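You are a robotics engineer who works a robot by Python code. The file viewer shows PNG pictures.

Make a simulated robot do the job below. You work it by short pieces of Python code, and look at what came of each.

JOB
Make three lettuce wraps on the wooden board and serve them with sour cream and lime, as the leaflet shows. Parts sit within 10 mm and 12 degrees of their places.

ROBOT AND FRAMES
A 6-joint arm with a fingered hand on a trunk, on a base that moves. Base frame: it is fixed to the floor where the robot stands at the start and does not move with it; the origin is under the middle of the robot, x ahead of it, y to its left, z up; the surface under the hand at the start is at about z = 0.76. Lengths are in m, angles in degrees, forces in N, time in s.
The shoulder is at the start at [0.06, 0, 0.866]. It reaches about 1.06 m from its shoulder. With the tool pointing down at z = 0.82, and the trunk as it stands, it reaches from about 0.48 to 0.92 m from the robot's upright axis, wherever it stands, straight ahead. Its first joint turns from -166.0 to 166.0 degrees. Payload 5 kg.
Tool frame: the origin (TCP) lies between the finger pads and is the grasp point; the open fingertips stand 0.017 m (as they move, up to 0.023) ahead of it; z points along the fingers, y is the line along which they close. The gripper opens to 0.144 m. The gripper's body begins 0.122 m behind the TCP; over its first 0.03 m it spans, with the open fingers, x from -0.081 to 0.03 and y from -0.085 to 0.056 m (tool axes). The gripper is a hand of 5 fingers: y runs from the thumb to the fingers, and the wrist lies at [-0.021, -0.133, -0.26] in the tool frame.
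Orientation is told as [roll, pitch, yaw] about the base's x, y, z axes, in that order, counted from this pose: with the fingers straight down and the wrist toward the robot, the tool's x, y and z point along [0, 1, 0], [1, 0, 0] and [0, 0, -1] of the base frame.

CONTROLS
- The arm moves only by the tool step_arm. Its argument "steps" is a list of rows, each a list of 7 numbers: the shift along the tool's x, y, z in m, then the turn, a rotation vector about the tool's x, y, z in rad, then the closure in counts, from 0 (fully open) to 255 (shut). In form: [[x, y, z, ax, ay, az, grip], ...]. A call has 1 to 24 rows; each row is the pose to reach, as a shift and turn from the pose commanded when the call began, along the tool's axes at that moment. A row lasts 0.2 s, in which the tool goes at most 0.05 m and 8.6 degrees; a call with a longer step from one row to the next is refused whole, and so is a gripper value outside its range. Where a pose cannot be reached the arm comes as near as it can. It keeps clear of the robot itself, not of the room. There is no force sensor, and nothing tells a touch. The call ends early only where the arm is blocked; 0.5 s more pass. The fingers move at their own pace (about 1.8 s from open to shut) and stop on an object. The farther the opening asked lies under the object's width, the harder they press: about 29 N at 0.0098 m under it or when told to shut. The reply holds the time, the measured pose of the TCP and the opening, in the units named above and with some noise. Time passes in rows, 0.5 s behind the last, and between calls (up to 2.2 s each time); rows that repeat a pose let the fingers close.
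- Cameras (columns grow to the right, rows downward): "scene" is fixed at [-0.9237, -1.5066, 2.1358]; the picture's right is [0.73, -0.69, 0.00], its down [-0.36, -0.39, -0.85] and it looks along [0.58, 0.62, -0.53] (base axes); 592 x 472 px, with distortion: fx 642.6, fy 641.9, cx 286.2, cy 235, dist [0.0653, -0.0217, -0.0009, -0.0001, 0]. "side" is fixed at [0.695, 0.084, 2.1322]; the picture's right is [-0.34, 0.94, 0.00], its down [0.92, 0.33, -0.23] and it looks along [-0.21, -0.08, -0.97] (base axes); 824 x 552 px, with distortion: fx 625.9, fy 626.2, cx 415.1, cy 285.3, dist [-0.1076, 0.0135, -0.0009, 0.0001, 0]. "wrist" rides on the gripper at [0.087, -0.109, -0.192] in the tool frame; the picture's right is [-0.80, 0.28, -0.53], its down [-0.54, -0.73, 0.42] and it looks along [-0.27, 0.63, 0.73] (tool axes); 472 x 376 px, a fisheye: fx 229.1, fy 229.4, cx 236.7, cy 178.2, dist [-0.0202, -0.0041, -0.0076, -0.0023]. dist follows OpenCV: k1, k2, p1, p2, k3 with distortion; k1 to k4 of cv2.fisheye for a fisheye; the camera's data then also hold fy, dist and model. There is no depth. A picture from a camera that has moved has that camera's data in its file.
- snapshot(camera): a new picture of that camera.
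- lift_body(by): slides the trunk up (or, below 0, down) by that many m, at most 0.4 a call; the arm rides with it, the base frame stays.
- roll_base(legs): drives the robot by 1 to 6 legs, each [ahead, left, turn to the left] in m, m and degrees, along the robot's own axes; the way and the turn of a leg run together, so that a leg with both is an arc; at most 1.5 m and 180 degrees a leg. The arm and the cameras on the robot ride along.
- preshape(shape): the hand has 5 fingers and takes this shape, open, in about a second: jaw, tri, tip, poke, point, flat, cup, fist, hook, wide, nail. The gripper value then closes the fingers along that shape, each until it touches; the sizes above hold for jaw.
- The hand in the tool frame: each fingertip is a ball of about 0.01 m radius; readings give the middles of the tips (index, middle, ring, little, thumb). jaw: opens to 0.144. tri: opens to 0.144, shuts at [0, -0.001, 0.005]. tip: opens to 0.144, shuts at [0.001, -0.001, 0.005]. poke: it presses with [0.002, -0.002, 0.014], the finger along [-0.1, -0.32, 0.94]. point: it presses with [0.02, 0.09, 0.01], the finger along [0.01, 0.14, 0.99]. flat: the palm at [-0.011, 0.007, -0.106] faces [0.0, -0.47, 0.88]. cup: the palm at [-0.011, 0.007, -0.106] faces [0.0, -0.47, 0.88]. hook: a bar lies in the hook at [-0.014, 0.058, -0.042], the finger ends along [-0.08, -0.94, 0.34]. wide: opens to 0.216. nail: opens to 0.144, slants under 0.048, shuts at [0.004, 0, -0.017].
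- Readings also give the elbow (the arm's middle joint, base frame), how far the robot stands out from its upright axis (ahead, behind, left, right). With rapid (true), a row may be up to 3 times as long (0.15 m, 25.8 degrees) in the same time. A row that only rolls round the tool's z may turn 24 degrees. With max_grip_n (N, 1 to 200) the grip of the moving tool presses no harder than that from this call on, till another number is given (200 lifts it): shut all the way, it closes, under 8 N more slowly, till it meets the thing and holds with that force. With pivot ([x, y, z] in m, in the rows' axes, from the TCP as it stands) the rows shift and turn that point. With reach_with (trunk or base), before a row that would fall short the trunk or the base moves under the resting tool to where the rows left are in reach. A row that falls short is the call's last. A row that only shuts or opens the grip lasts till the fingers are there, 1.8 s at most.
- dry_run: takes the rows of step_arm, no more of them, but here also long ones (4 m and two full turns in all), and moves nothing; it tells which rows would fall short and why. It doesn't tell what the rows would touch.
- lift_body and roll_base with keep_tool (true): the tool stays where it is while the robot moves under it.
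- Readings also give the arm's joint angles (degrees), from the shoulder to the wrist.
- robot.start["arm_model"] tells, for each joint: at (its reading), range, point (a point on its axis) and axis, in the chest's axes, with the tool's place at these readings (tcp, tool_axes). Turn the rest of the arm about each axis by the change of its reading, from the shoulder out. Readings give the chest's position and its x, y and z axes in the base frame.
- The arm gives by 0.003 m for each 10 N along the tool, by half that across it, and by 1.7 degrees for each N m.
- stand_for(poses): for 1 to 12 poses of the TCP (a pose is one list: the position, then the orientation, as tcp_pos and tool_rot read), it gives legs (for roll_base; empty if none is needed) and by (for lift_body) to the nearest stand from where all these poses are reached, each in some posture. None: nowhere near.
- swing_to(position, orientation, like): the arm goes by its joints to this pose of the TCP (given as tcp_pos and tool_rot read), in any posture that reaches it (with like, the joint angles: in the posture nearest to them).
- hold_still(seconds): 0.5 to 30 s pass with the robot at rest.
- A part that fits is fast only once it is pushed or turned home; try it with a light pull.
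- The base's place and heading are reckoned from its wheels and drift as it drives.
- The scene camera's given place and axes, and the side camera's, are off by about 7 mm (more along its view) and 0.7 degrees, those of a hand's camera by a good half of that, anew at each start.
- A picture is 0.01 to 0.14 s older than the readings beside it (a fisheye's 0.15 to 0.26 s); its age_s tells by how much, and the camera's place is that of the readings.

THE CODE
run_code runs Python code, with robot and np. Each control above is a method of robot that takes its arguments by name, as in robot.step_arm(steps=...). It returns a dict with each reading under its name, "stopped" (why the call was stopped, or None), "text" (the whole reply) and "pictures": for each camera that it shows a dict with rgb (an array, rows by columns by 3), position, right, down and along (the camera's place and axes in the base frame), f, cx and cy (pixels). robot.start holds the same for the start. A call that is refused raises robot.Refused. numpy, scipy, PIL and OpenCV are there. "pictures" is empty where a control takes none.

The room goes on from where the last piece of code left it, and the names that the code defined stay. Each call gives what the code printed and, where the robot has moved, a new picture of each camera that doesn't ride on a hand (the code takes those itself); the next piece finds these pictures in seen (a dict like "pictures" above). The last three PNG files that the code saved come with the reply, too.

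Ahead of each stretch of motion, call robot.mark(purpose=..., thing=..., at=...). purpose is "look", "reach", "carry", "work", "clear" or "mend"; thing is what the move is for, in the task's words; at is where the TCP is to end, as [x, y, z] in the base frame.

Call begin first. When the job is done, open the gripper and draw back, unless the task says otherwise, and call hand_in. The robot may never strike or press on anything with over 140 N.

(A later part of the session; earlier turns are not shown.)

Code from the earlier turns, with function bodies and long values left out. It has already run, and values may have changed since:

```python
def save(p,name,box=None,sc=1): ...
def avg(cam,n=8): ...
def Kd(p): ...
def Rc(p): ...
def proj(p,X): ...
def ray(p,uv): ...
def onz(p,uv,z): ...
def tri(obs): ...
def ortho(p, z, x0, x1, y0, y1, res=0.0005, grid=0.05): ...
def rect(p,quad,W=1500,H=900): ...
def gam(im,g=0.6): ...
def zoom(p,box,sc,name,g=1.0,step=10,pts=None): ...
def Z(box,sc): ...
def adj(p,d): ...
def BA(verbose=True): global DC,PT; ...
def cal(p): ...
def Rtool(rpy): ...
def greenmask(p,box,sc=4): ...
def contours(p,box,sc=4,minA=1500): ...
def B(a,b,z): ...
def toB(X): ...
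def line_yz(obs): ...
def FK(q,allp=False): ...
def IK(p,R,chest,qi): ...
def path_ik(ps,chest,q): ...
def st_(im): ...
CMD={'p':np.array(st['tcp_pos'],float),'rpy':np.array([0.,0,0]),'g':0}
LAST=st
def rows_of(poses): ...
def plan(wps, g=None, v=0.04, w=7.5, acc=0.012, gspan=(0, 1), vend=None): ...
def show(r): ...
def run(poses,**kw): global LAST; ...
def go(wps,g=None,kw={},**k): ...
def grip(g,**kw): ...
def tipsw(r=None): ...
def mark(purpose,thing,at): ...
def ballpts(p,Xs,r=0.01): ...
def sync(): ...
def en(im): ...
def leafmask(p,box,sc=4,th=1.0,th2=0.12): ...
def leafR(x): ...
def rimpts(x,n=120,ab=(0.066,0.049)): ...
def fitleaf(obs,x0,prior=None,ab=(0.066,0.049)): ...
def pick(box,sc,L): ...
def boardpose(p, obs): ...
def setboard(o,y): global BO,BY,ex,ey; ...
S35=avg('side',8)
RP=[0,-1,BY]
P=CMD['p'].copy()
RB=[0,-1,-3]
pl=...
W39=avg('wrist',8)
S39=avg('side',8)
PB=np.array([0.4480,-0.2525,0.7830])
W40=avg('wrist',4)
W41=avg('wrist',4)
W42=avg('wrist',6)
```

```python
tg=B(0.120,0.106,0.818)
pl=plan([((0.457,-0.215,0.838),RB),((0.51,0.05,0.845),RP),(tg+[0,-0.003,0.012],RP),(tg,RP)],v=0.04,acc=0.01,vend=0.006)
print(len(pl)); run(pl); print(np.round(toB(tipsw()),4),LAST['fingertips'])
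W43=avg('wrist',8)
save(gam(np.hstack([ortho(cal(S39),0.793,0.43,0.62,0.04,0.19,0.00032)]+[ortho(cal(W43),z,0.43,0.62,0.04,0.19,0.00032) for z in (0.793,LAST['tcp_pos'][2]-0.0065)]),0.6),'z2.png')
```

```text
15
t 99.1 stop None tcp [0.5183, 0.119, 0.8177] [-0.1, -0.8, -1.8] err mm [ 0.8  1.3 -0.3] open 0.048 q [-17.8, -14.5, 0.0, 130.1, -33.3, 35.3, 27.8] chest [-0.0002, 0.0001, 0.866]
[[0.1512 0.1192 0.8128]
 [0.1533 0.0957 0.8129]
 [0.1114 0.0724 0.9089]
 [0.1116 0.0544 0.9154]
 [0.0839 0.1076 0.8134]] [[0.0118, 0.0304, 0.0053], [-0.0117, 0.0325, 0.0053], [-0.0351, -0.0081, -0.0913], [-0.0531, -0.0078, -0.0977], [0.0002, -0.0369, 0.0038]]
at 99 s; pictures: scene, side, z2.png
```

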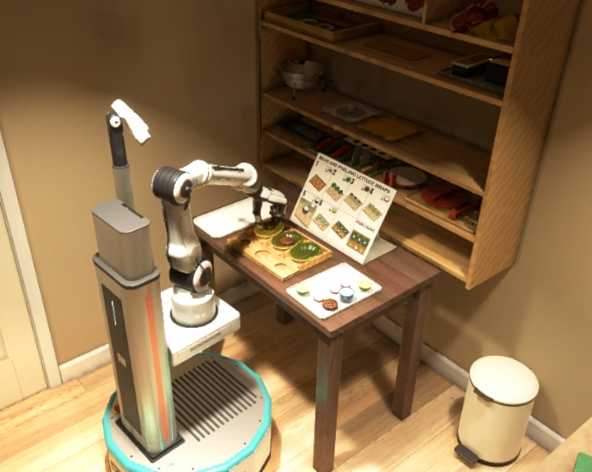

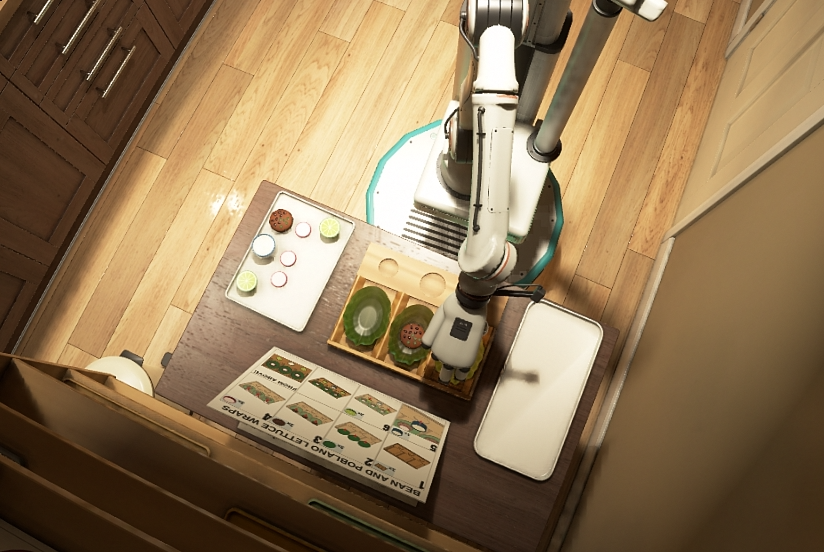

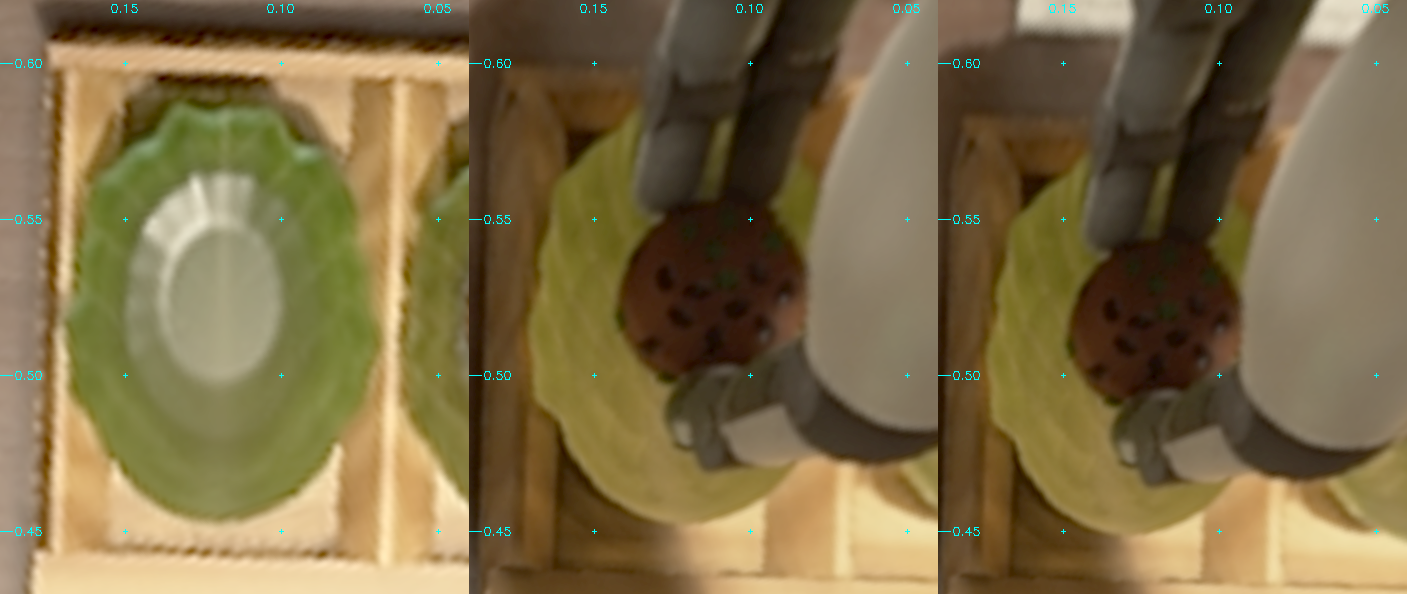

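```python
sync()
P=np.array([0.5195,0.1185,0.7995])
go([(P,RP)],v=0.008,acc=0.004,vend=0.002); print(np.round(toB(tipsw()),4),LAST['fingertips'])
mark('clear','bean patty',P+[0,0,0.04])
run([(P+[0,0,0.0003],RP,170),(P+[0,0,0.0015],RP,156),(P+[0,0,0.004],RP,148)])
W44=avg('wrist',4); S44=avg('side',10)
save(gam(np.hstack([ortho(cal(W44),0.791,0.43,0.62,0.04,0.19,0.00032)]),0.6),'z2.png')
save(gam(np.hstack([ortho(cal(p),0.772,0.30,0.48,-0.42,-0.27,0.00025,0.02) for p in (S44,W39)]),1.3),'z3.png')
```

```text
t 100.5 stop None tcp [0.5206, 0.1183, 0.7997] [-0.1, -0.8, -1.8] err mm [ 1.1 -0.2  0.2] open 0.048 q [-17.5, -13.1, 0.0, 131.6, -34.4, 32.1, 30.8] chest [-0.0002, 0.0001, 0.8659]
[[0.1536 0.1185 0.7948]
 [0.1557 0.095  0.7949]
 [0.1137 0.0718 0.8909]
 [0.1139 0.0538 0.8974]
 [0.0862 0.1069 0.7954]] [[0.0118, 0.0304, 0.0053], [-0.0117, 0.0325, 0.0053], [-0.0351, -0.0081, -0.0913], [-0.0531, -0.0078, -0.0977], [0.0002, -0.0369, 0.0038]]
t 101.7 stop None tcp [0.5198, 0.119, 0.8037] [-0.1, -0.8, -1.8] err mm [0.3 0.5 0.2] open 0.0585 q [-17.6, -13.4, 0.0, 131.3, -34.1, 32.8, 30.1] chest [-0.0002, 0.0001, 0.866]
at 102 s; pictures: scene, side, z2.png, z3.png
```

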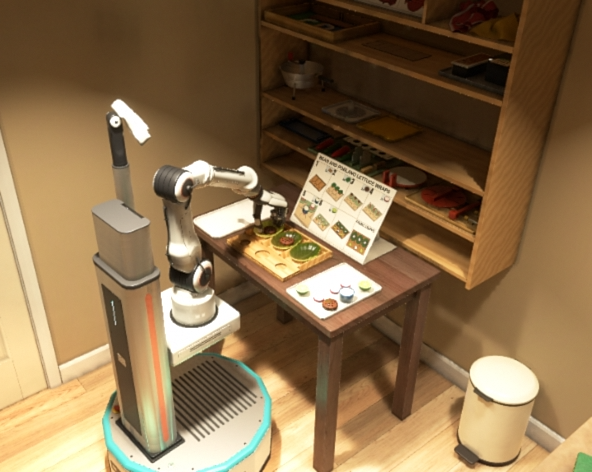

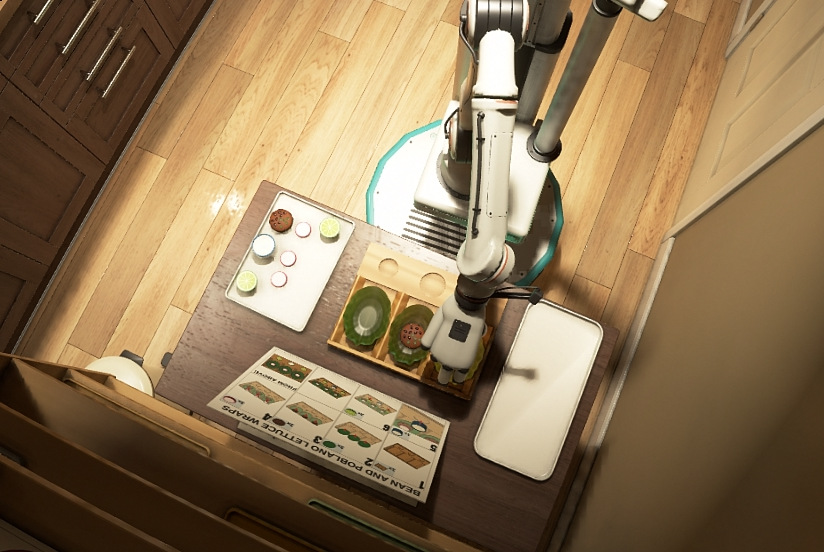

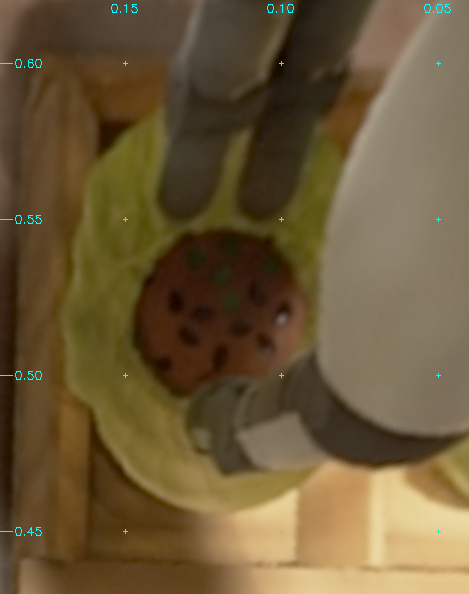

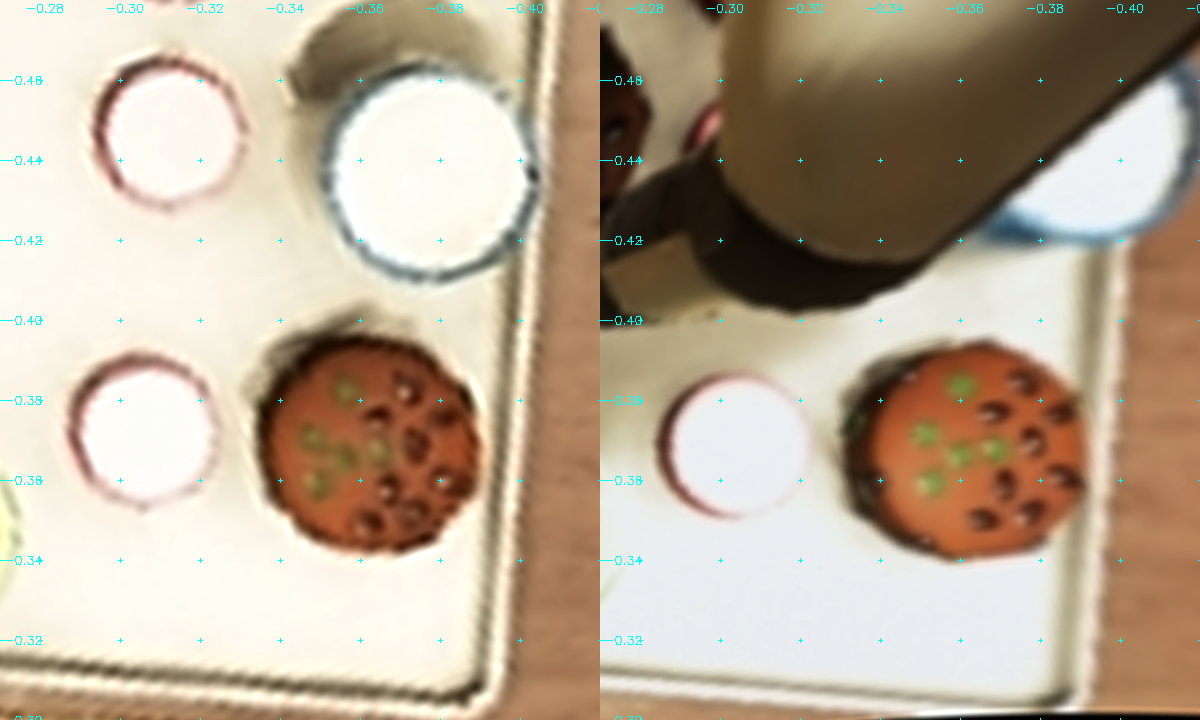

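```python
sync()
PC=np.array([0.3680,-0.3605,0.7825]); RC=[-15,0,22]
mark('reach','bean patty',PC)
hov=PC+[0,0.0,0.048]
pl=plan([(CMD['p']+[0,-0.003,0.035],RP),((0.47,-0.10,0.865),[-6,-0.5,8]),((0.385,-0.32,0.85),[-14,0,20]),(hov,RC)],v=0.045,acc=0.012,vend=0.01)
print(len(pl),robot.dry_run(steps=rows_of(pl))['text'])
run(pl)
r=robot.preshape(shape='nail'); LAST=r; CMD['g']=0; print(r['text'])
W45=avg('wrist',8); S45=avg('side',8)
zoom(W45,(100,100,400,376),4,'z1.png',1.1,20);
save(gam(ortho(cal(S45),0.793,0.35,0.62,-0.17,0.2,0.0003),0.9),'z2.png')
save(gam(np.hstack([ortho(cal(p),0.777,0.30,0.48,-0.42,-0.27,0.00025,0.02) for p in (S44,W45)]),1.2),'z3.png')
```

```text
16 every row is in reach
fingertips at the last pose, as now bent (base frame): [[0.399, -0.336, 0.821], [0.408, -0.358, 0.827], [0.363, -0.374, 0.922], [0.365, -0.388, 0.935], [0.329, -0.377, 0.826]]
t 106.0 stop None tcp [0.3674, -0.3615, 0.8304] [-15.2, -0.2, 22.1] err mm [-0.6 -1.  -0.1] open 0.0608 q [65.8, -4.3, 0.0, 118.8, 26.0, 68.1, -133.6] chest [-0.0001, 0.0002, 0.8659]
time_s: 106.9
tcp_pos: [0.3674, -0.3614, 0.8304]
tool_rot: [-15.2, -0.2, 22.1]
opening: 0.1433
shape: nail
fingertips: [[0.0014, 0.0805, 0.0037], [-0.0118, -0.0062, -0.0621], [-0.037, -0.0097, -0.0784], [-0.0505, -0.012, -0.0881], [0.0002, -0.0826, 0.0024]]
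joint angles: [65.8, -4.3, 0.0, 118.8, 26.0, 68.1, -133.6]
elbow: [0.0636, -0.0059, 1.2211]
trunk travel left (down, up): [-0.275, 0.315]
robot x, y, heading: [-0.0013, 0.0018, 0.1]
stands out: [0.458, 0.319, 0.319, 0.424]
chest position: [-0.0001, 0.0001, 0.8659]
chest axes: [[1.0, 0.0, -0.0001], [0.0, 1.0, 0.0004], [0.0001, -0.0004, 1.0]]
at 107 s; pictures: scene, side, z1.png, z2.png, z3.png
```

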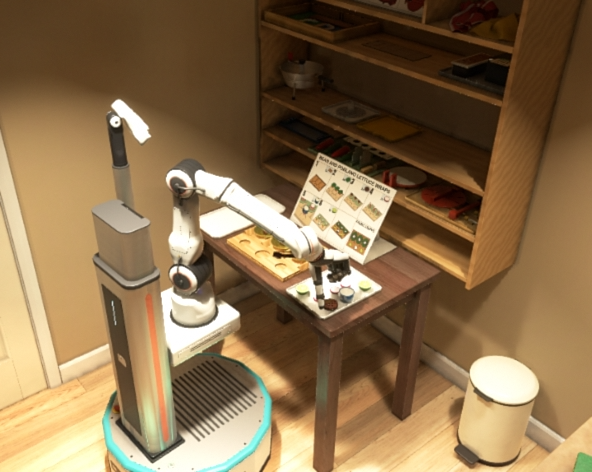

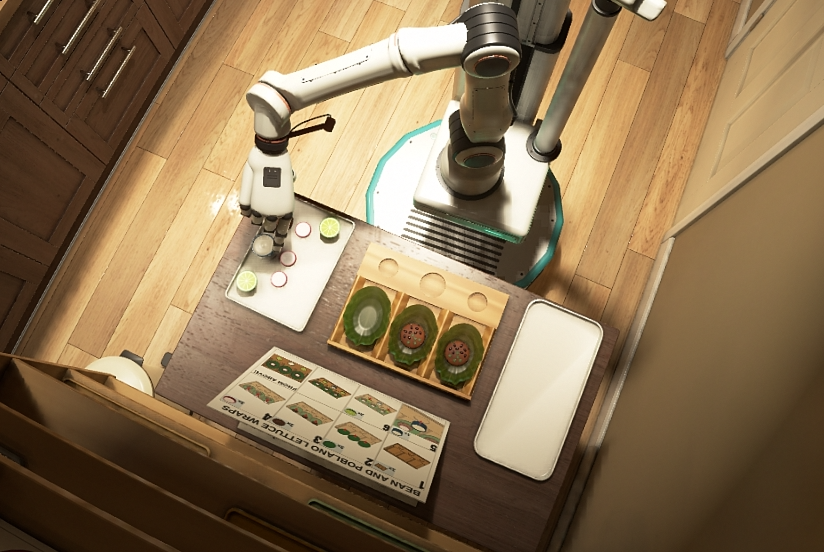

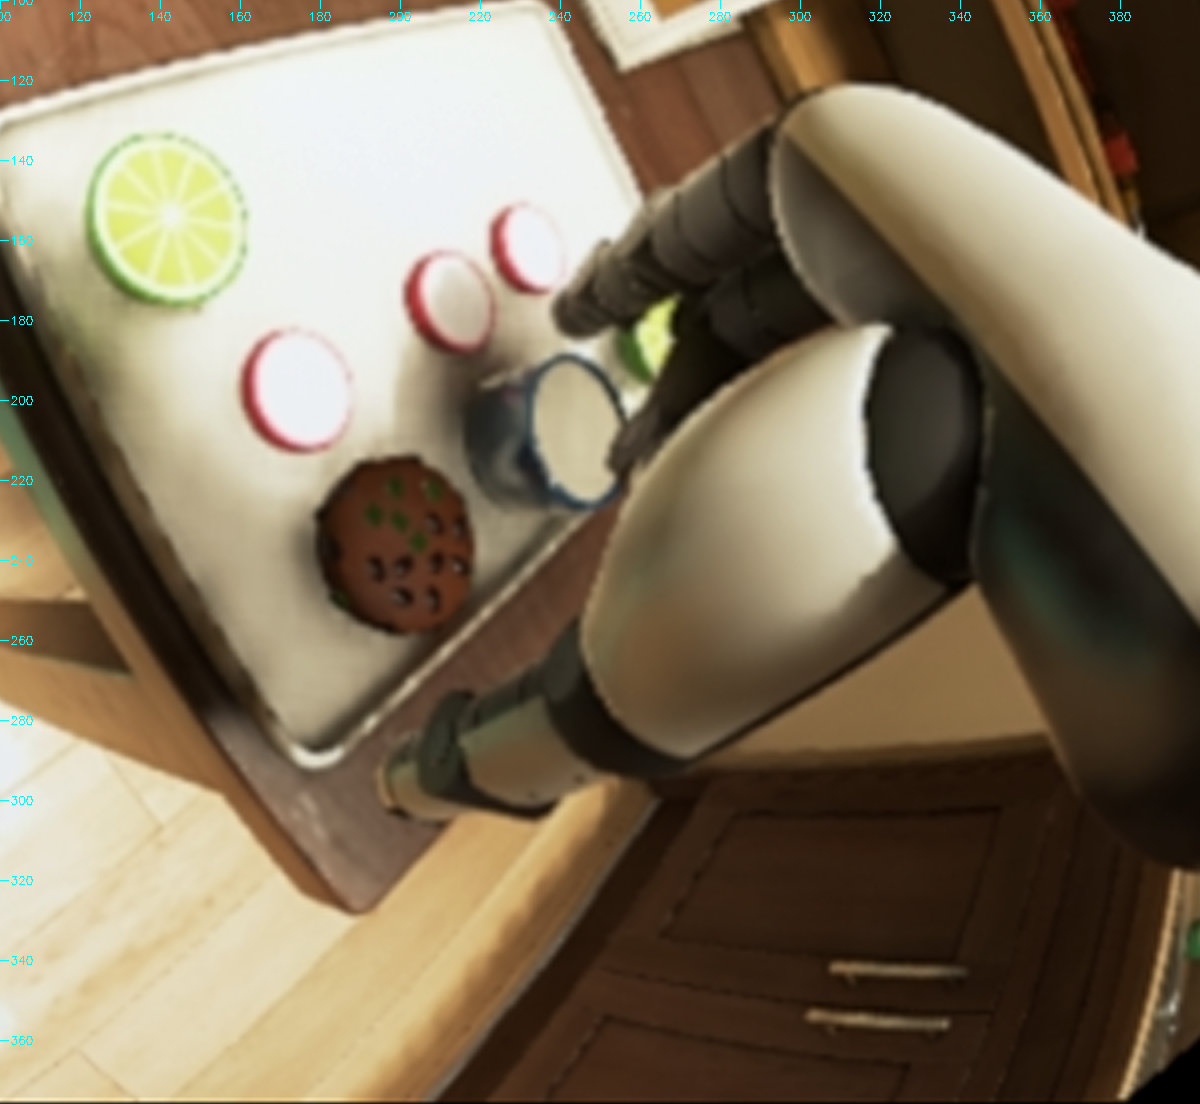

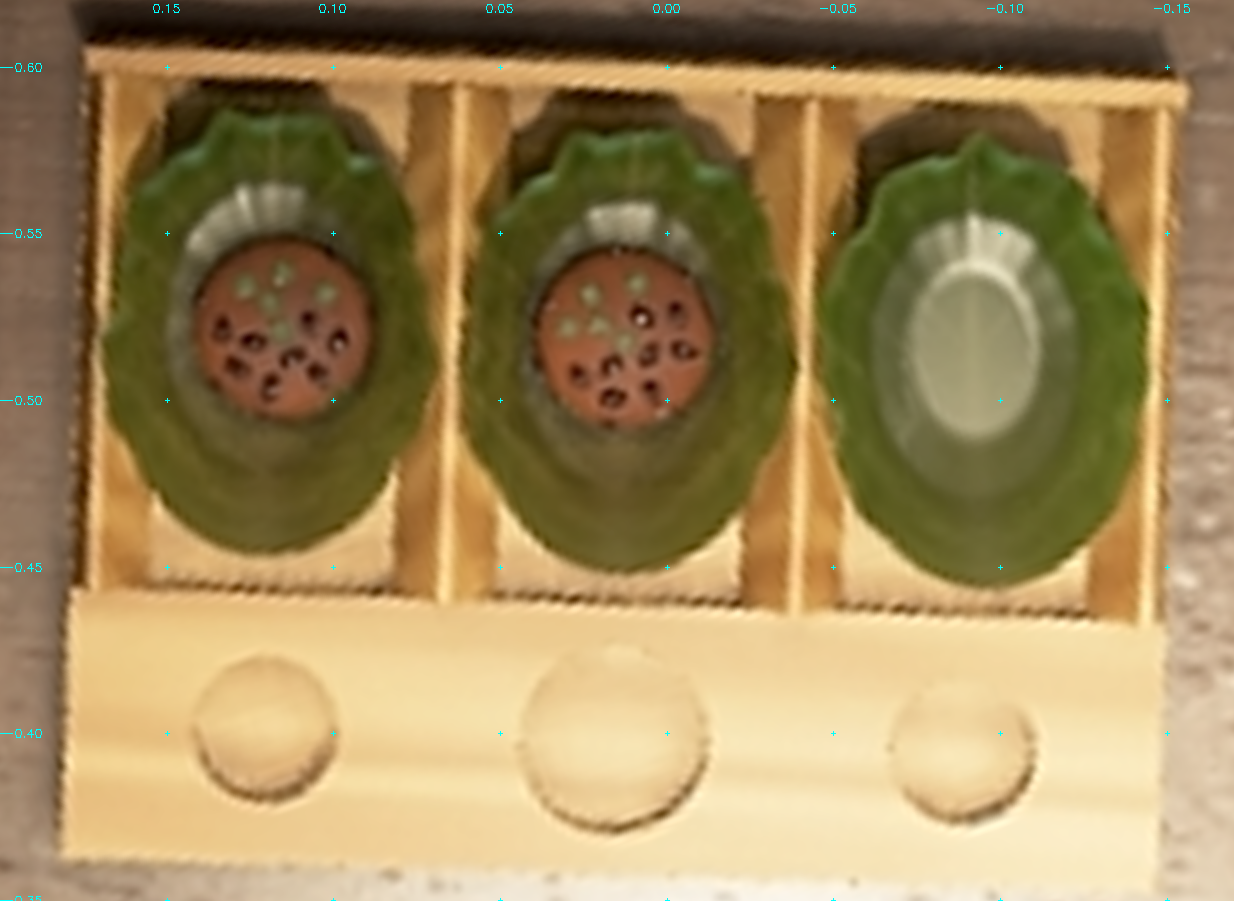

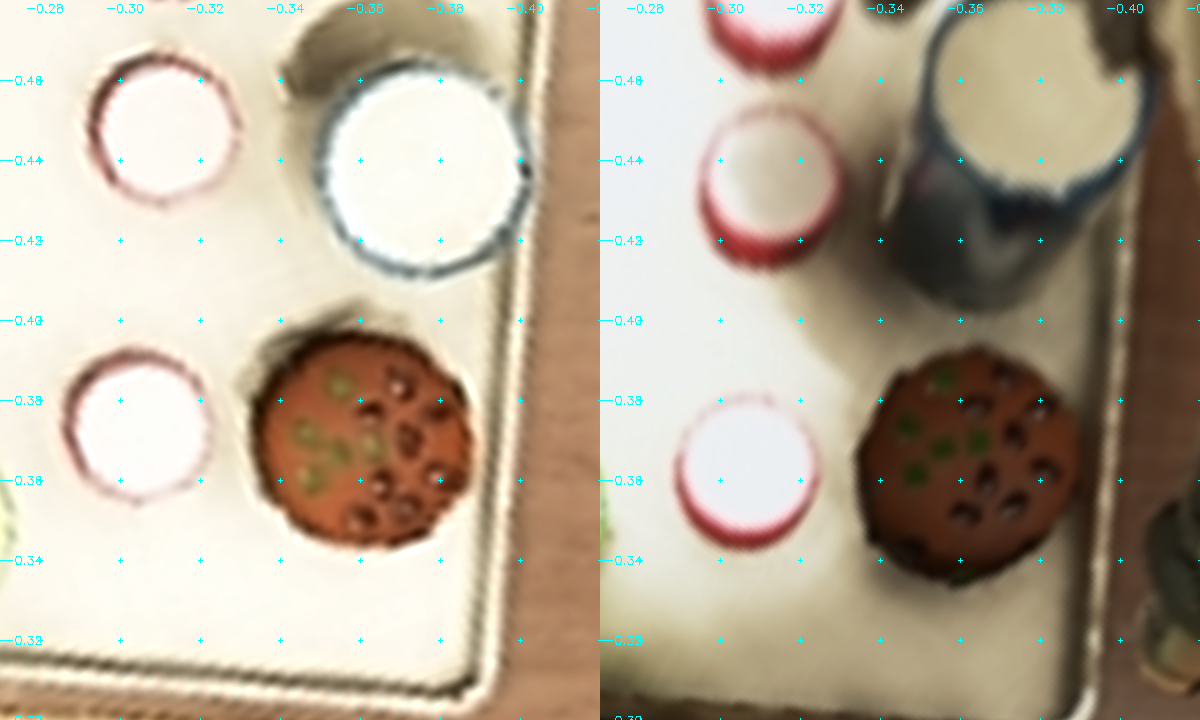

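```python
sync()
PC=np.array([0.3683,-0.3615,0.7825])
p0=CMD['p'].copy(); p1=PC+[0,0,0.024]
run([(p0+(p1-p0)*f,RC,g) for f,g in ((0.05,30),(0.15,60),(0.3,90),(0.5,120),(0.75,147),(1,147))]); print(np.round(tipsw(),4),LAST['fingertips'])
W46=avg('wrist',6)
zoom(W46,(160,140,310,320),5,'z1.png',0.9,20,pts=ballpts(cal(W46),tipsw()[[0,4]]-[0,0,0.025]));
```

```text
t 108.6 stop None tcp [0.3689, -0.3617, 0.8058] [-15.2, -0.2, 22.1] err mm [ 0.6 -0.2 -0.7] open 0.0668 q [65.7, -2.8, 0.0, 120.8, 28.6, 65.0, -135.6] chest [-0.0001, 0.0001, 0.8659]
[[ 0.4038 -0.3461  0.8085]
 [ 0.362  -0.3591  0.8759]
 [ 0.3638 -0.3776  0.8929]
 [ 0.3687 -0.3899  0.9055]
 [ 0.3278 -0.3789  0.8025]] [[0.0006, 0.0382, -0.0028], [-0.0136, -0.0052, -0.069], [-0.0352, -0.0104, -0.0807], [-0.0513, -0.0104, -0.0894], [0.0004, -0.0446, 0.0032]]
at 109 s; pictures: scene, side, z1.png
```

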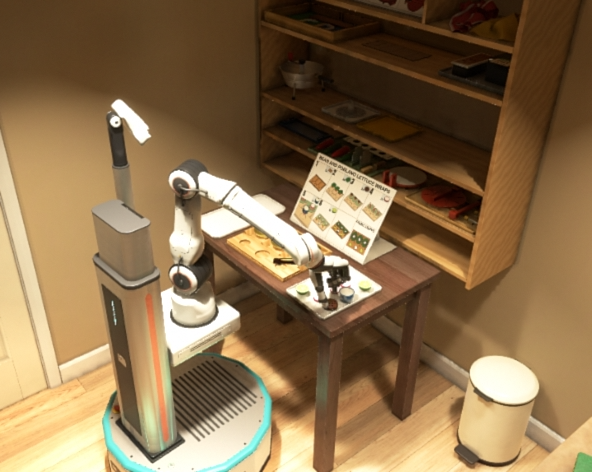

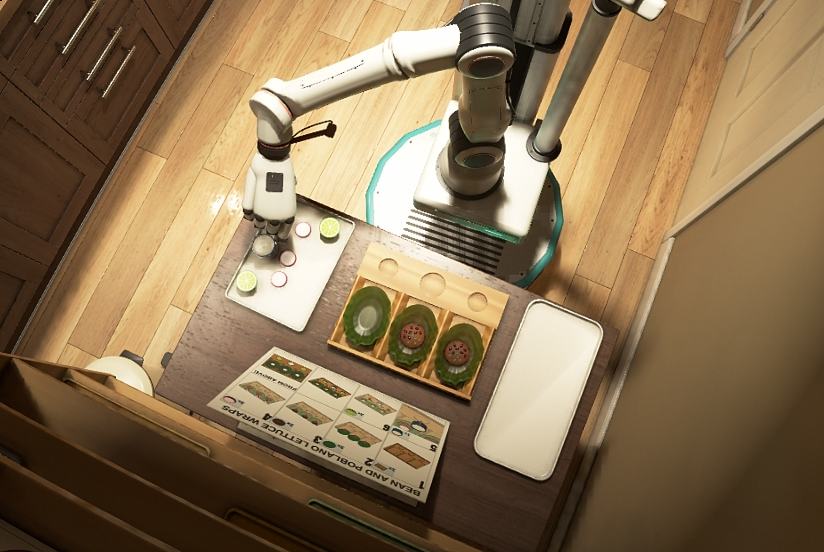

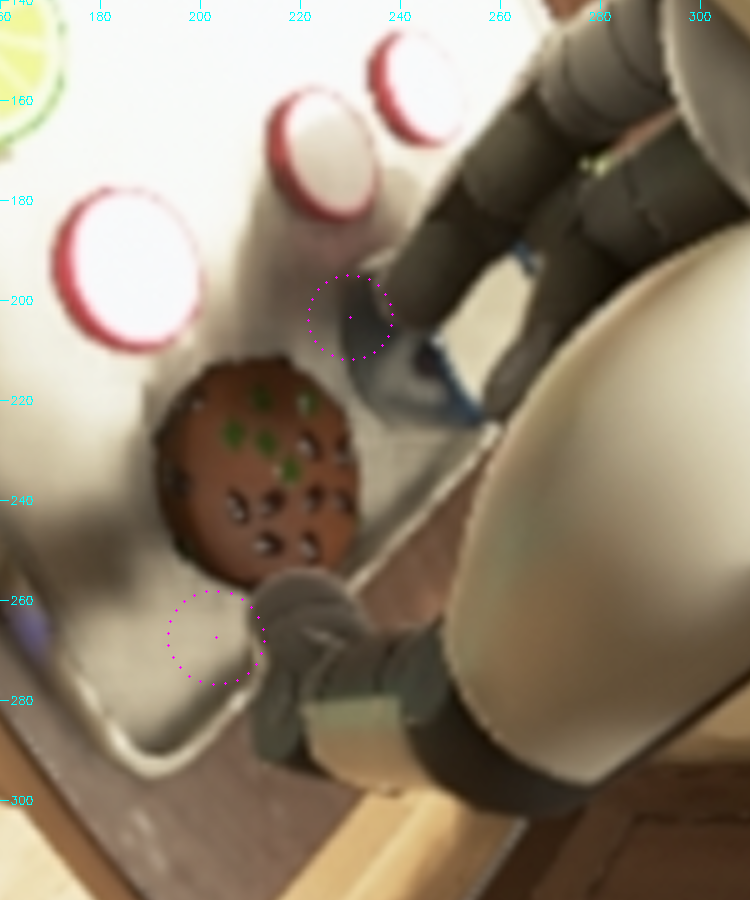

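```python
p1=PC+[0.002,0.001,0.018]
run([(p1,RC,157),(p1,RC,157)]); print(np.round(tipsw(),4),LAST['fingertips'])
W47=avg('wrist',6); C47=avg('scene',8)
zoom(W47,(160,140,310,320),5,'z1.png',0.9,20,pts=ballpts(cal(W47),tipsw()[[0,4]]));
zoom(C47,(300,255,370,315),14,'z3.png',0.8,10,pts=ballpts(cal(C47),tipsw()[[0,4]]));
```

```text
t 109.5 stop None tcp [0.3693, -0.3599, 0.8003] [-15.2, -0.2, 22.1] err mm [-1.   0.6 -0.2] open 0.0576 q [65.4, -2.4, 0.0, 121.4, 29.4, 64.0, -135.9] chest [-0.0001, 0.0001, 0.8659]
[[ 0.4009 -0.3431  0.8085]
 [ 0.3619 -0.3582  0.8694]
 [ 0.3641 -0.3757  0.8858]
 [ 0.3691 -0.3886  0.8983]
 [ 0.3315 -0.3723  0.8078]] [[0.0014, 0.0356, -0.0088], [-0.0139, -0.006, -0.0678], [-0.0347, -0.0105, -0.0792], [-0.0513, -0.0106, -0.0877], [0.0006, -0.0397, -0.0081]]
at 110 s; pictures: scene, side, z1.png, z3.png
```

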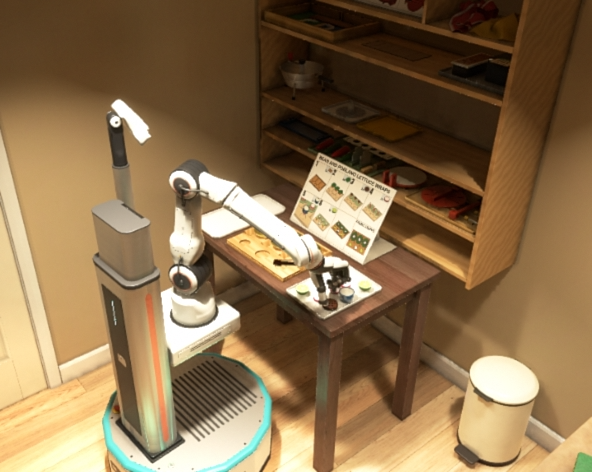

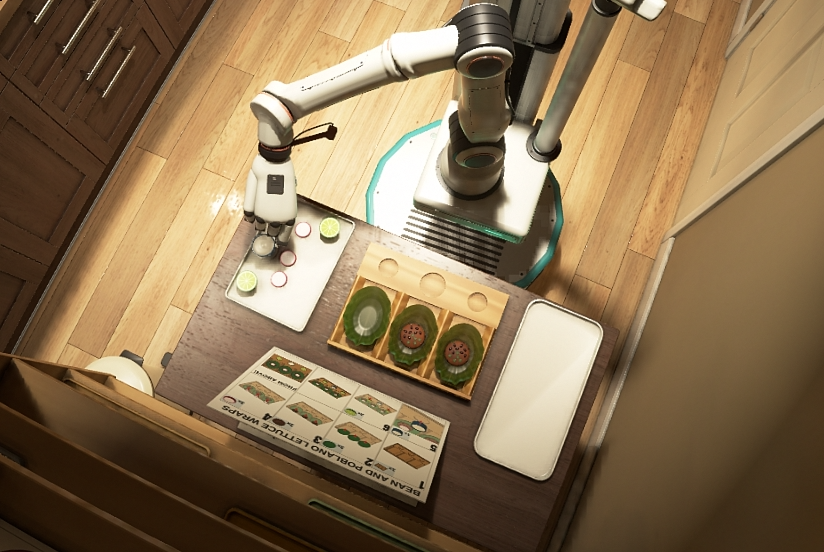

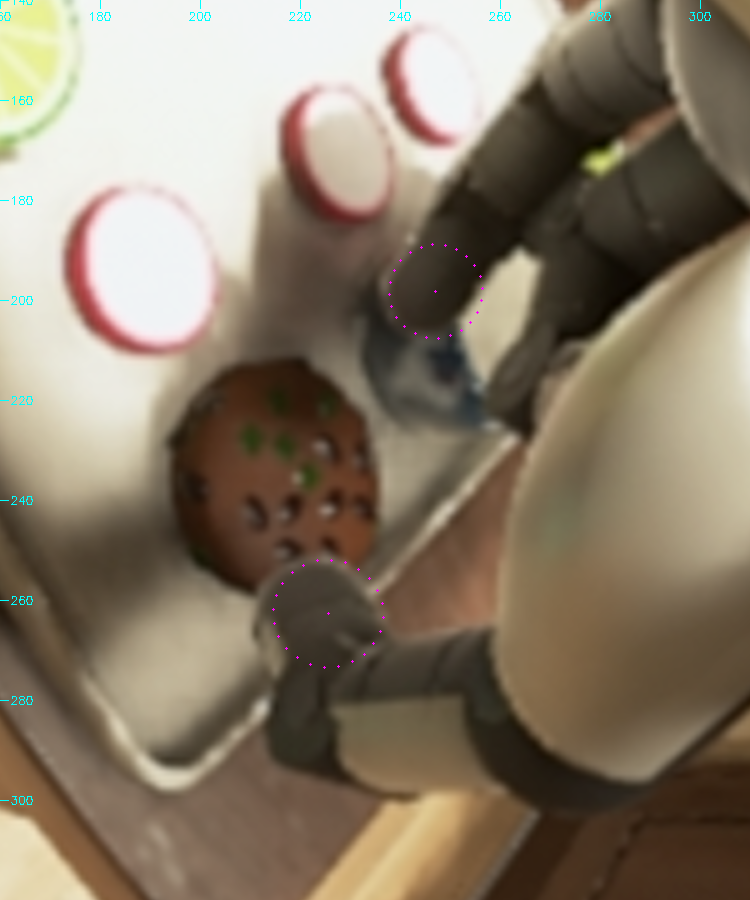

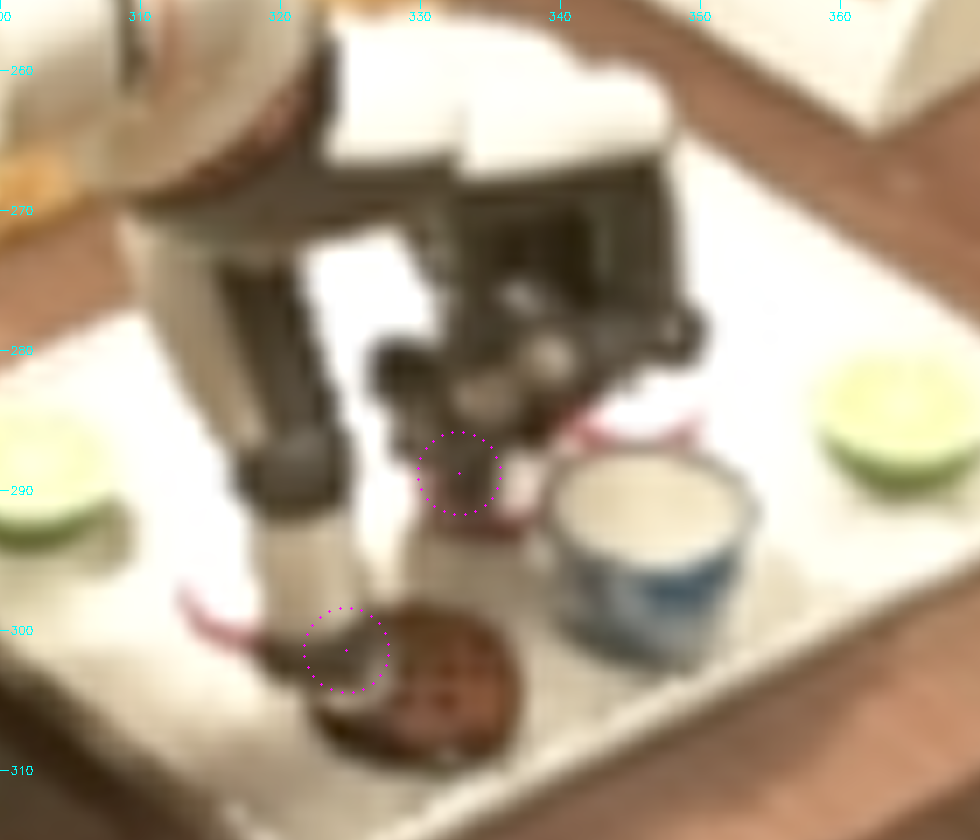

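```python
save(gam(np.hstack([ortho(cal(p),0.777,0.32,0.42,-0.41,-0.31,0.0002,0.02) for p in (S44,W46,W47)]),0.8),'z3.png')
def mid(): t=tipsw(); return (t[0]+t[4])/2
sync()
d=np.array([0.3683,-0.3615,0.7755])-mid(); P=CMD['p']+d
go([(P+[0,0,0.018],RC),(P,RC)],v=0.008,acc=0.004,vend=0.002); print(np.round(tipsw(),4),LAST['fingertips'])
W48=avg('wrist',6)
zoom(W48,(160,140,310,320),5,'z1.png',0.8,20);
```

```text
t 111.4 stop None tcp [0.3729, -0.363, 0.7683] [-14.7, 0.1, 21.9] err mm [1.5 0.7 0.7] open 0.0551 q [65.3, 0.8, 0.0, 122.6, 32.6, 60.5, -138.3] chest [-0.0001, 0.0001, 0.8659]
[[ 0.4058 -0.3468  0.7776]
 [ 0.3661 -0.3618  0.8362]
 [ 0.3683 -0.3794  0.8537]
 [ 0.3737 -0.3932  0.8662]
 [ 0.3352 -0.3734  0.7792]] [[0.0003, 0.0366, -0.0098], [-0.0137, -0.006, -0.0666], [-0.0347, -0.0105, -0.0792], [-0.0522, -0.0107, -0.0875], [0.0015, -0.0389, -0.0116]]
at 111 s; pictures: scene, side, z3.png, z1.png
```

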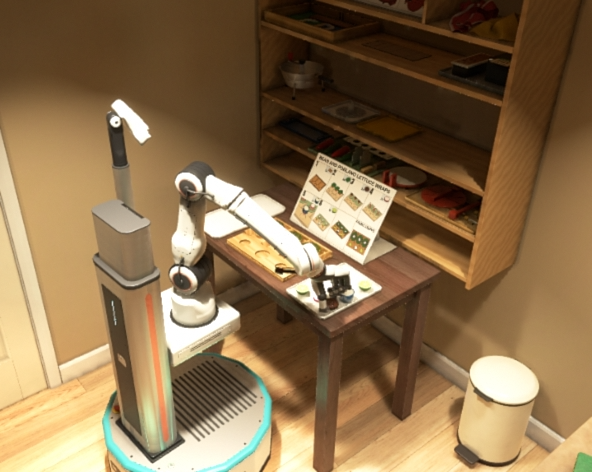

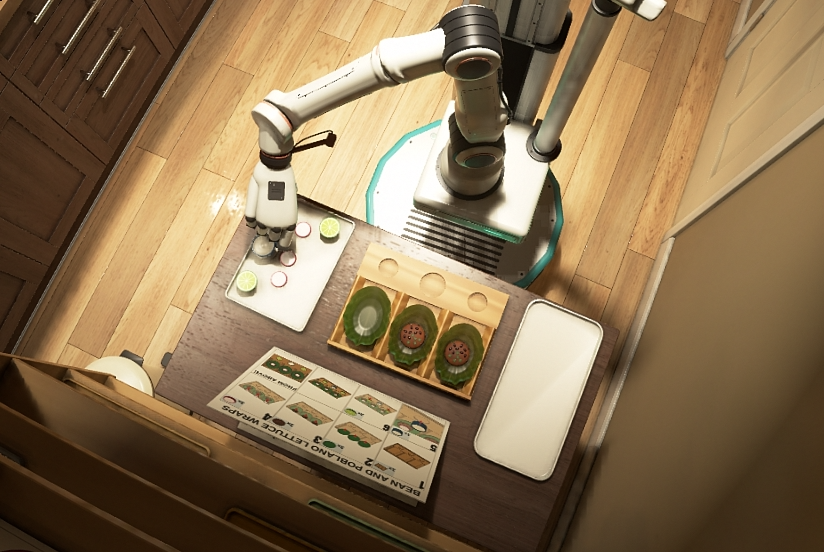

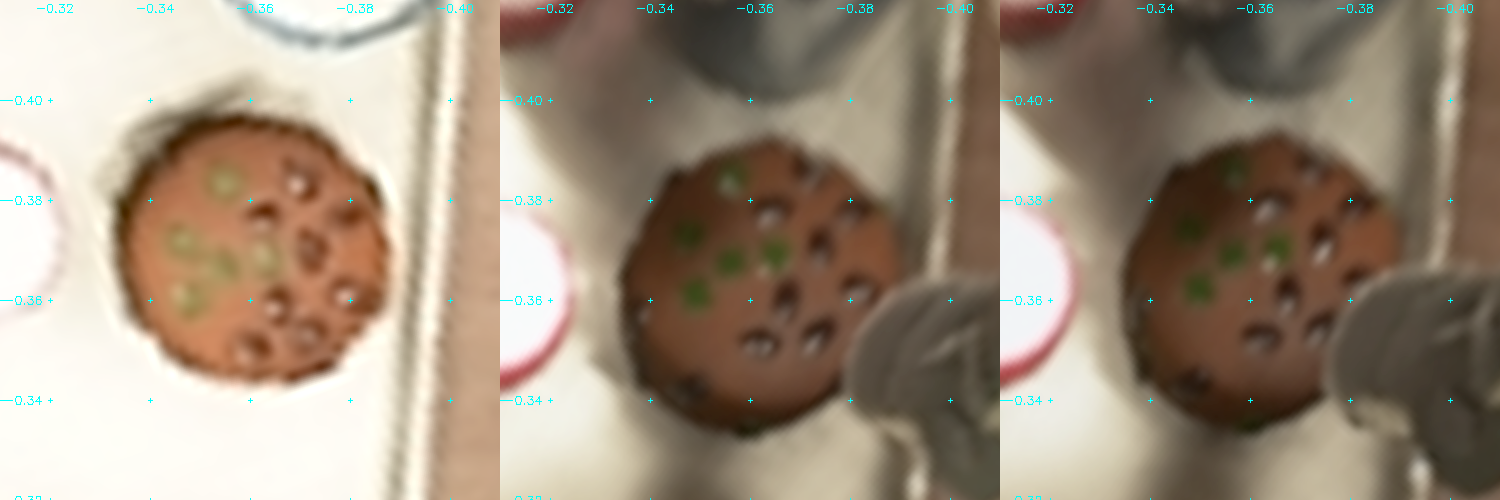

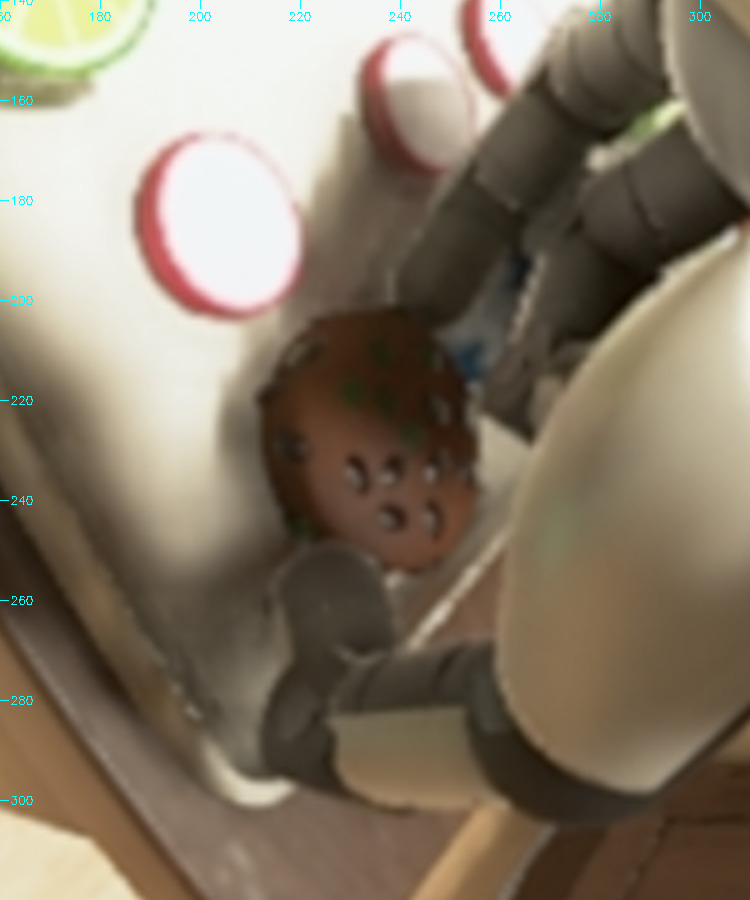

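```python
import inspect
print(CMD)
print({k:v for k,v in LAST.items() if k not in('pictures','text')})
W=robot.snapshot(camera='wrist')
print(W.keys())
```

```text
{'p': array([ 0.37142148, -0.36366522,  0.767615  ]), 'rpy': array([-15.,   0.,  22.]), 'g': 157}
{'stopped': None, 'time_s': 111.4, 'tcp_pos': [0.3729, -0.363, 0.7683], 'tool_rot': [-14.7, 0.1, 21.9], 'opening': 0.0551, 'shape': 'nail', 'fingertips': [[0.0003, 0.0366, -0.0098], [-0.0137, -0.006, -0.0666], [-0.0347, -0.0105, -0.0792], [-0.0522, -0.0107, -0.0875], [0.0015, -0.0389, -0.0116]], 'joint angles': [65.3, 0.8, 0.0, 122.6, 32.6, 60.5, -138.3], 'elbow': [0.0774, -0.0379, 1.2202], "joints allow a turn about the tool's z of": [170.0, -50.0], 'trunk travel left (down, up)': [-0.275, 0.315], 'robot x, y, heading': [-0.0013, 0.0018, 0.1], 'stands out': [0.45, 0.319, 0.319, 0.431], 'chest position': [-0.0001, 0.0001, 0.8659], 'chest axes': [[1.0, 0.0, -0.0001], [0.0, 1.0, 0.0005], [0.0001, -0.0005, 1.0]]}
dict_keys(['stopped', 'text', 'taken', 'pictures'])
at 111 s; pictures: none, as the robot has not moved
```

```python
W=avg('wrist',6); S=avg('side',6); Sc=avg('scene',4)
t=tipsw(); print(t)
print(proj(cal(W),t))
save(W,'z1.png',sc=2)
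uv=proj(cal(W),mid()[None])[0]
box=(int(uv[0]-70),int(uv[1]-60),int(uv[0]+70),int(uv[1]+60))
zoom(W,box,7,'z2.png',pts=ballpts(cal(W),t[[0,4]]))
save(gam(ortho(cal(S),0.777,0.28,0.62,-0.45,0.2,0.0006),0.9),'z3.png')
```

```text
[[ 0.40583819 -0.34676594  0.7776392 ]
 [ 0.36608202 -0.36180832  0.83620688]
 [ 0.36831891 -0.37935553  0.8537312 ]
 [ 0.37368159 -0.39317346  0.86620062]
 [ 0.33518569 -0.37342478  0.77920755]]
[[249.13384555 197.10960915]
 [288.80643123 220.14281564]
 [315.84054582 231.61640784]
 [335.7017446  237.71480668]
 [227.85947611 259.23617231]]
at 111 s; pictures: z1.png, z2.png, z3.png
```

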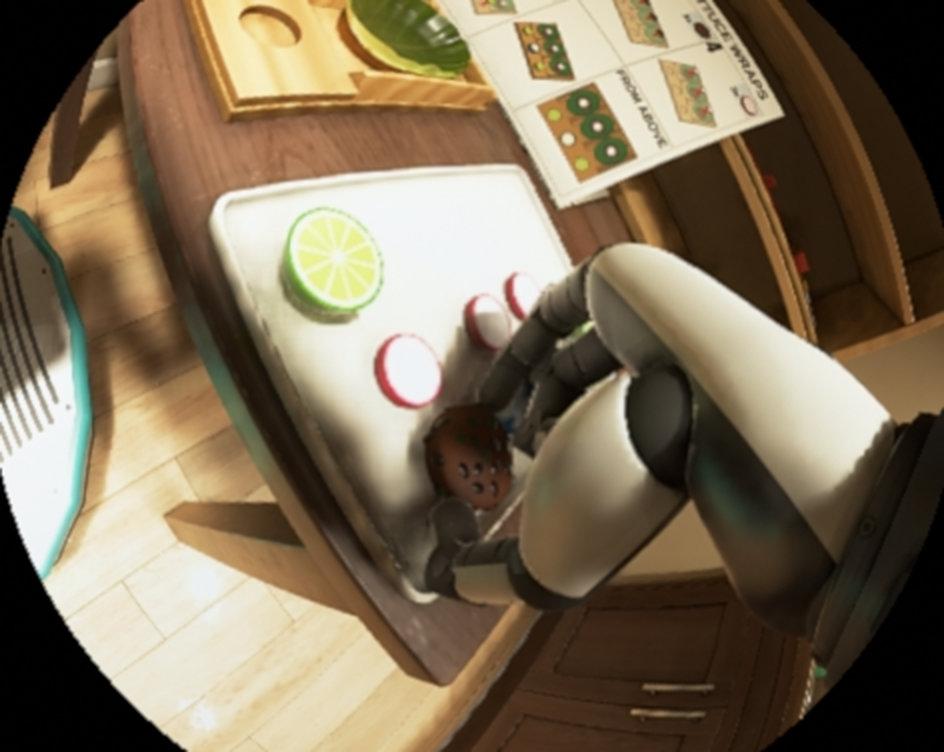

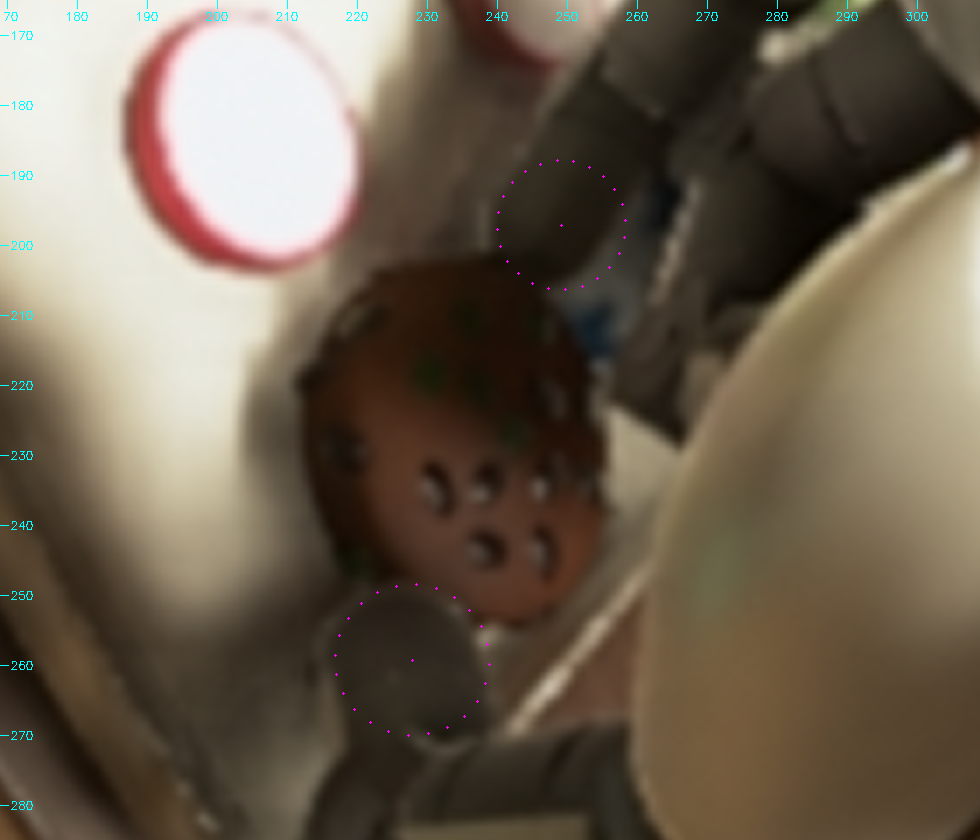

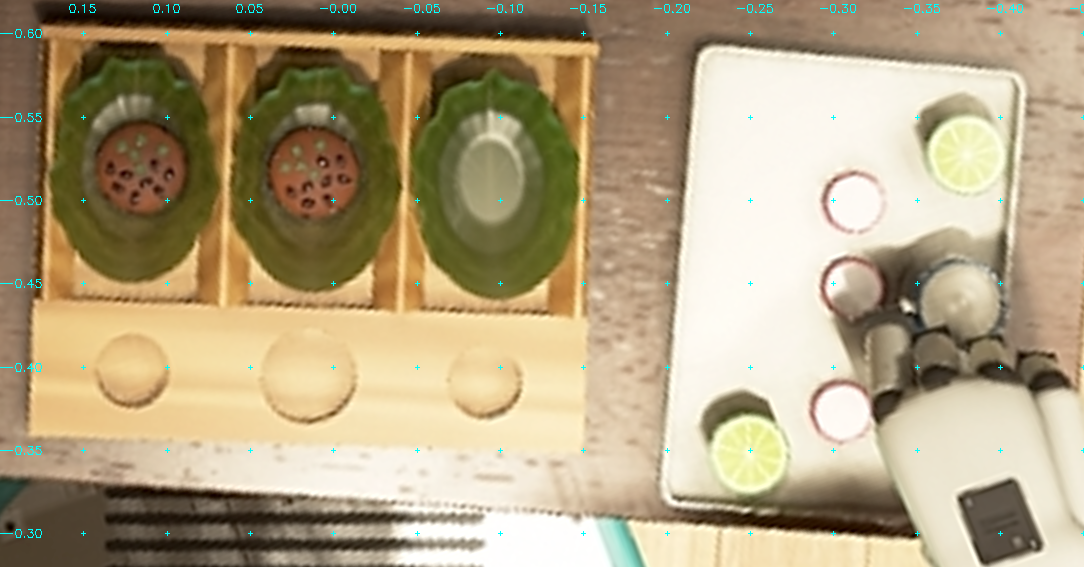

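```python
mark('reach','patty',CMD['p']+[0,0,-0.003])
r=run([(CMD['p']+[0,0,-0.003],CMD['rpy'],CMD['g'])])
print(np.array(LAST['tcp_pos'])-CMD['p']); print(tipsw()[[0,4]], LAST['fingertips'])
r=grip(200,max_grip_n=5)
print(np.array(LAST['tcp_pos'])-CMD['p']); print(tipsw()[[0,4]], LAST['fingertips'],LAST['opening'])
W=avg('wrist',4)
t=tipsw()
uv=proj(cal(W),mid()[None])[0]
box=(int(uv[0]-70),int(uv[1]-60),int(uv[0]+70),int(uv[1]+60))
zoom(W,box,7,'z2.png',g=0.7,pts=ballpts(cal(W),t[[0,4]]))
```

```text
t 111.9 stop None tcp [0.3708, -0.3628, 0.768] [-14.9, -0.3, 22.0] err mm [-0.6  0.9  3.4] open 0.0546 q [65.3, 0.8, 0.0, 122.8, 32.9, 60.4, -138.6] chest [-0.0002, 0.0002, 0.866]
[-0.00062148  0.00086522  0.003385  ]
[[ 0.40363629 -0.3465028   0.77758485]
 [ 0.33420271 -0.37459784  0.77782392]] [[0.0003, 0.0366, -0.0098], [-0.0137, -0.006, -0.0666], [-0.0347, -0.0105, -0.0792], [-0.0522, -0.0107, -0.0875], [0.0001, -0.0383, -0.0104]]
t 112.6 stop None tcp [0.3713, -0.3634, 0.7672] [-14.9, -0.2, 22.0] err mm [-0.1  0.3  2.6] open 0.0525 q [65.3, 0.8, 0.0, 122.9, 33.0, 60.4, -138.7] chest [-0.0002, 0.0003, 0.8659]
[-0.00012148  0.00026522  0.002585  ]
[[ 0.40039909 -0.34635508  0.7771877 ]
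 [ 0.33671549 -0.37241285  0.77930497]] [[0.0022, 0.0334, -0.0108], [-0.0129, -0.0065, -0.0699], [-0.0359, -0.0098, -0.0817], [-0.051, -0.0115, -0.0901], [0.0013, -0.0354, -0.013]] 0.0525
at 113 s; pictures: scene, side, z2.png
```

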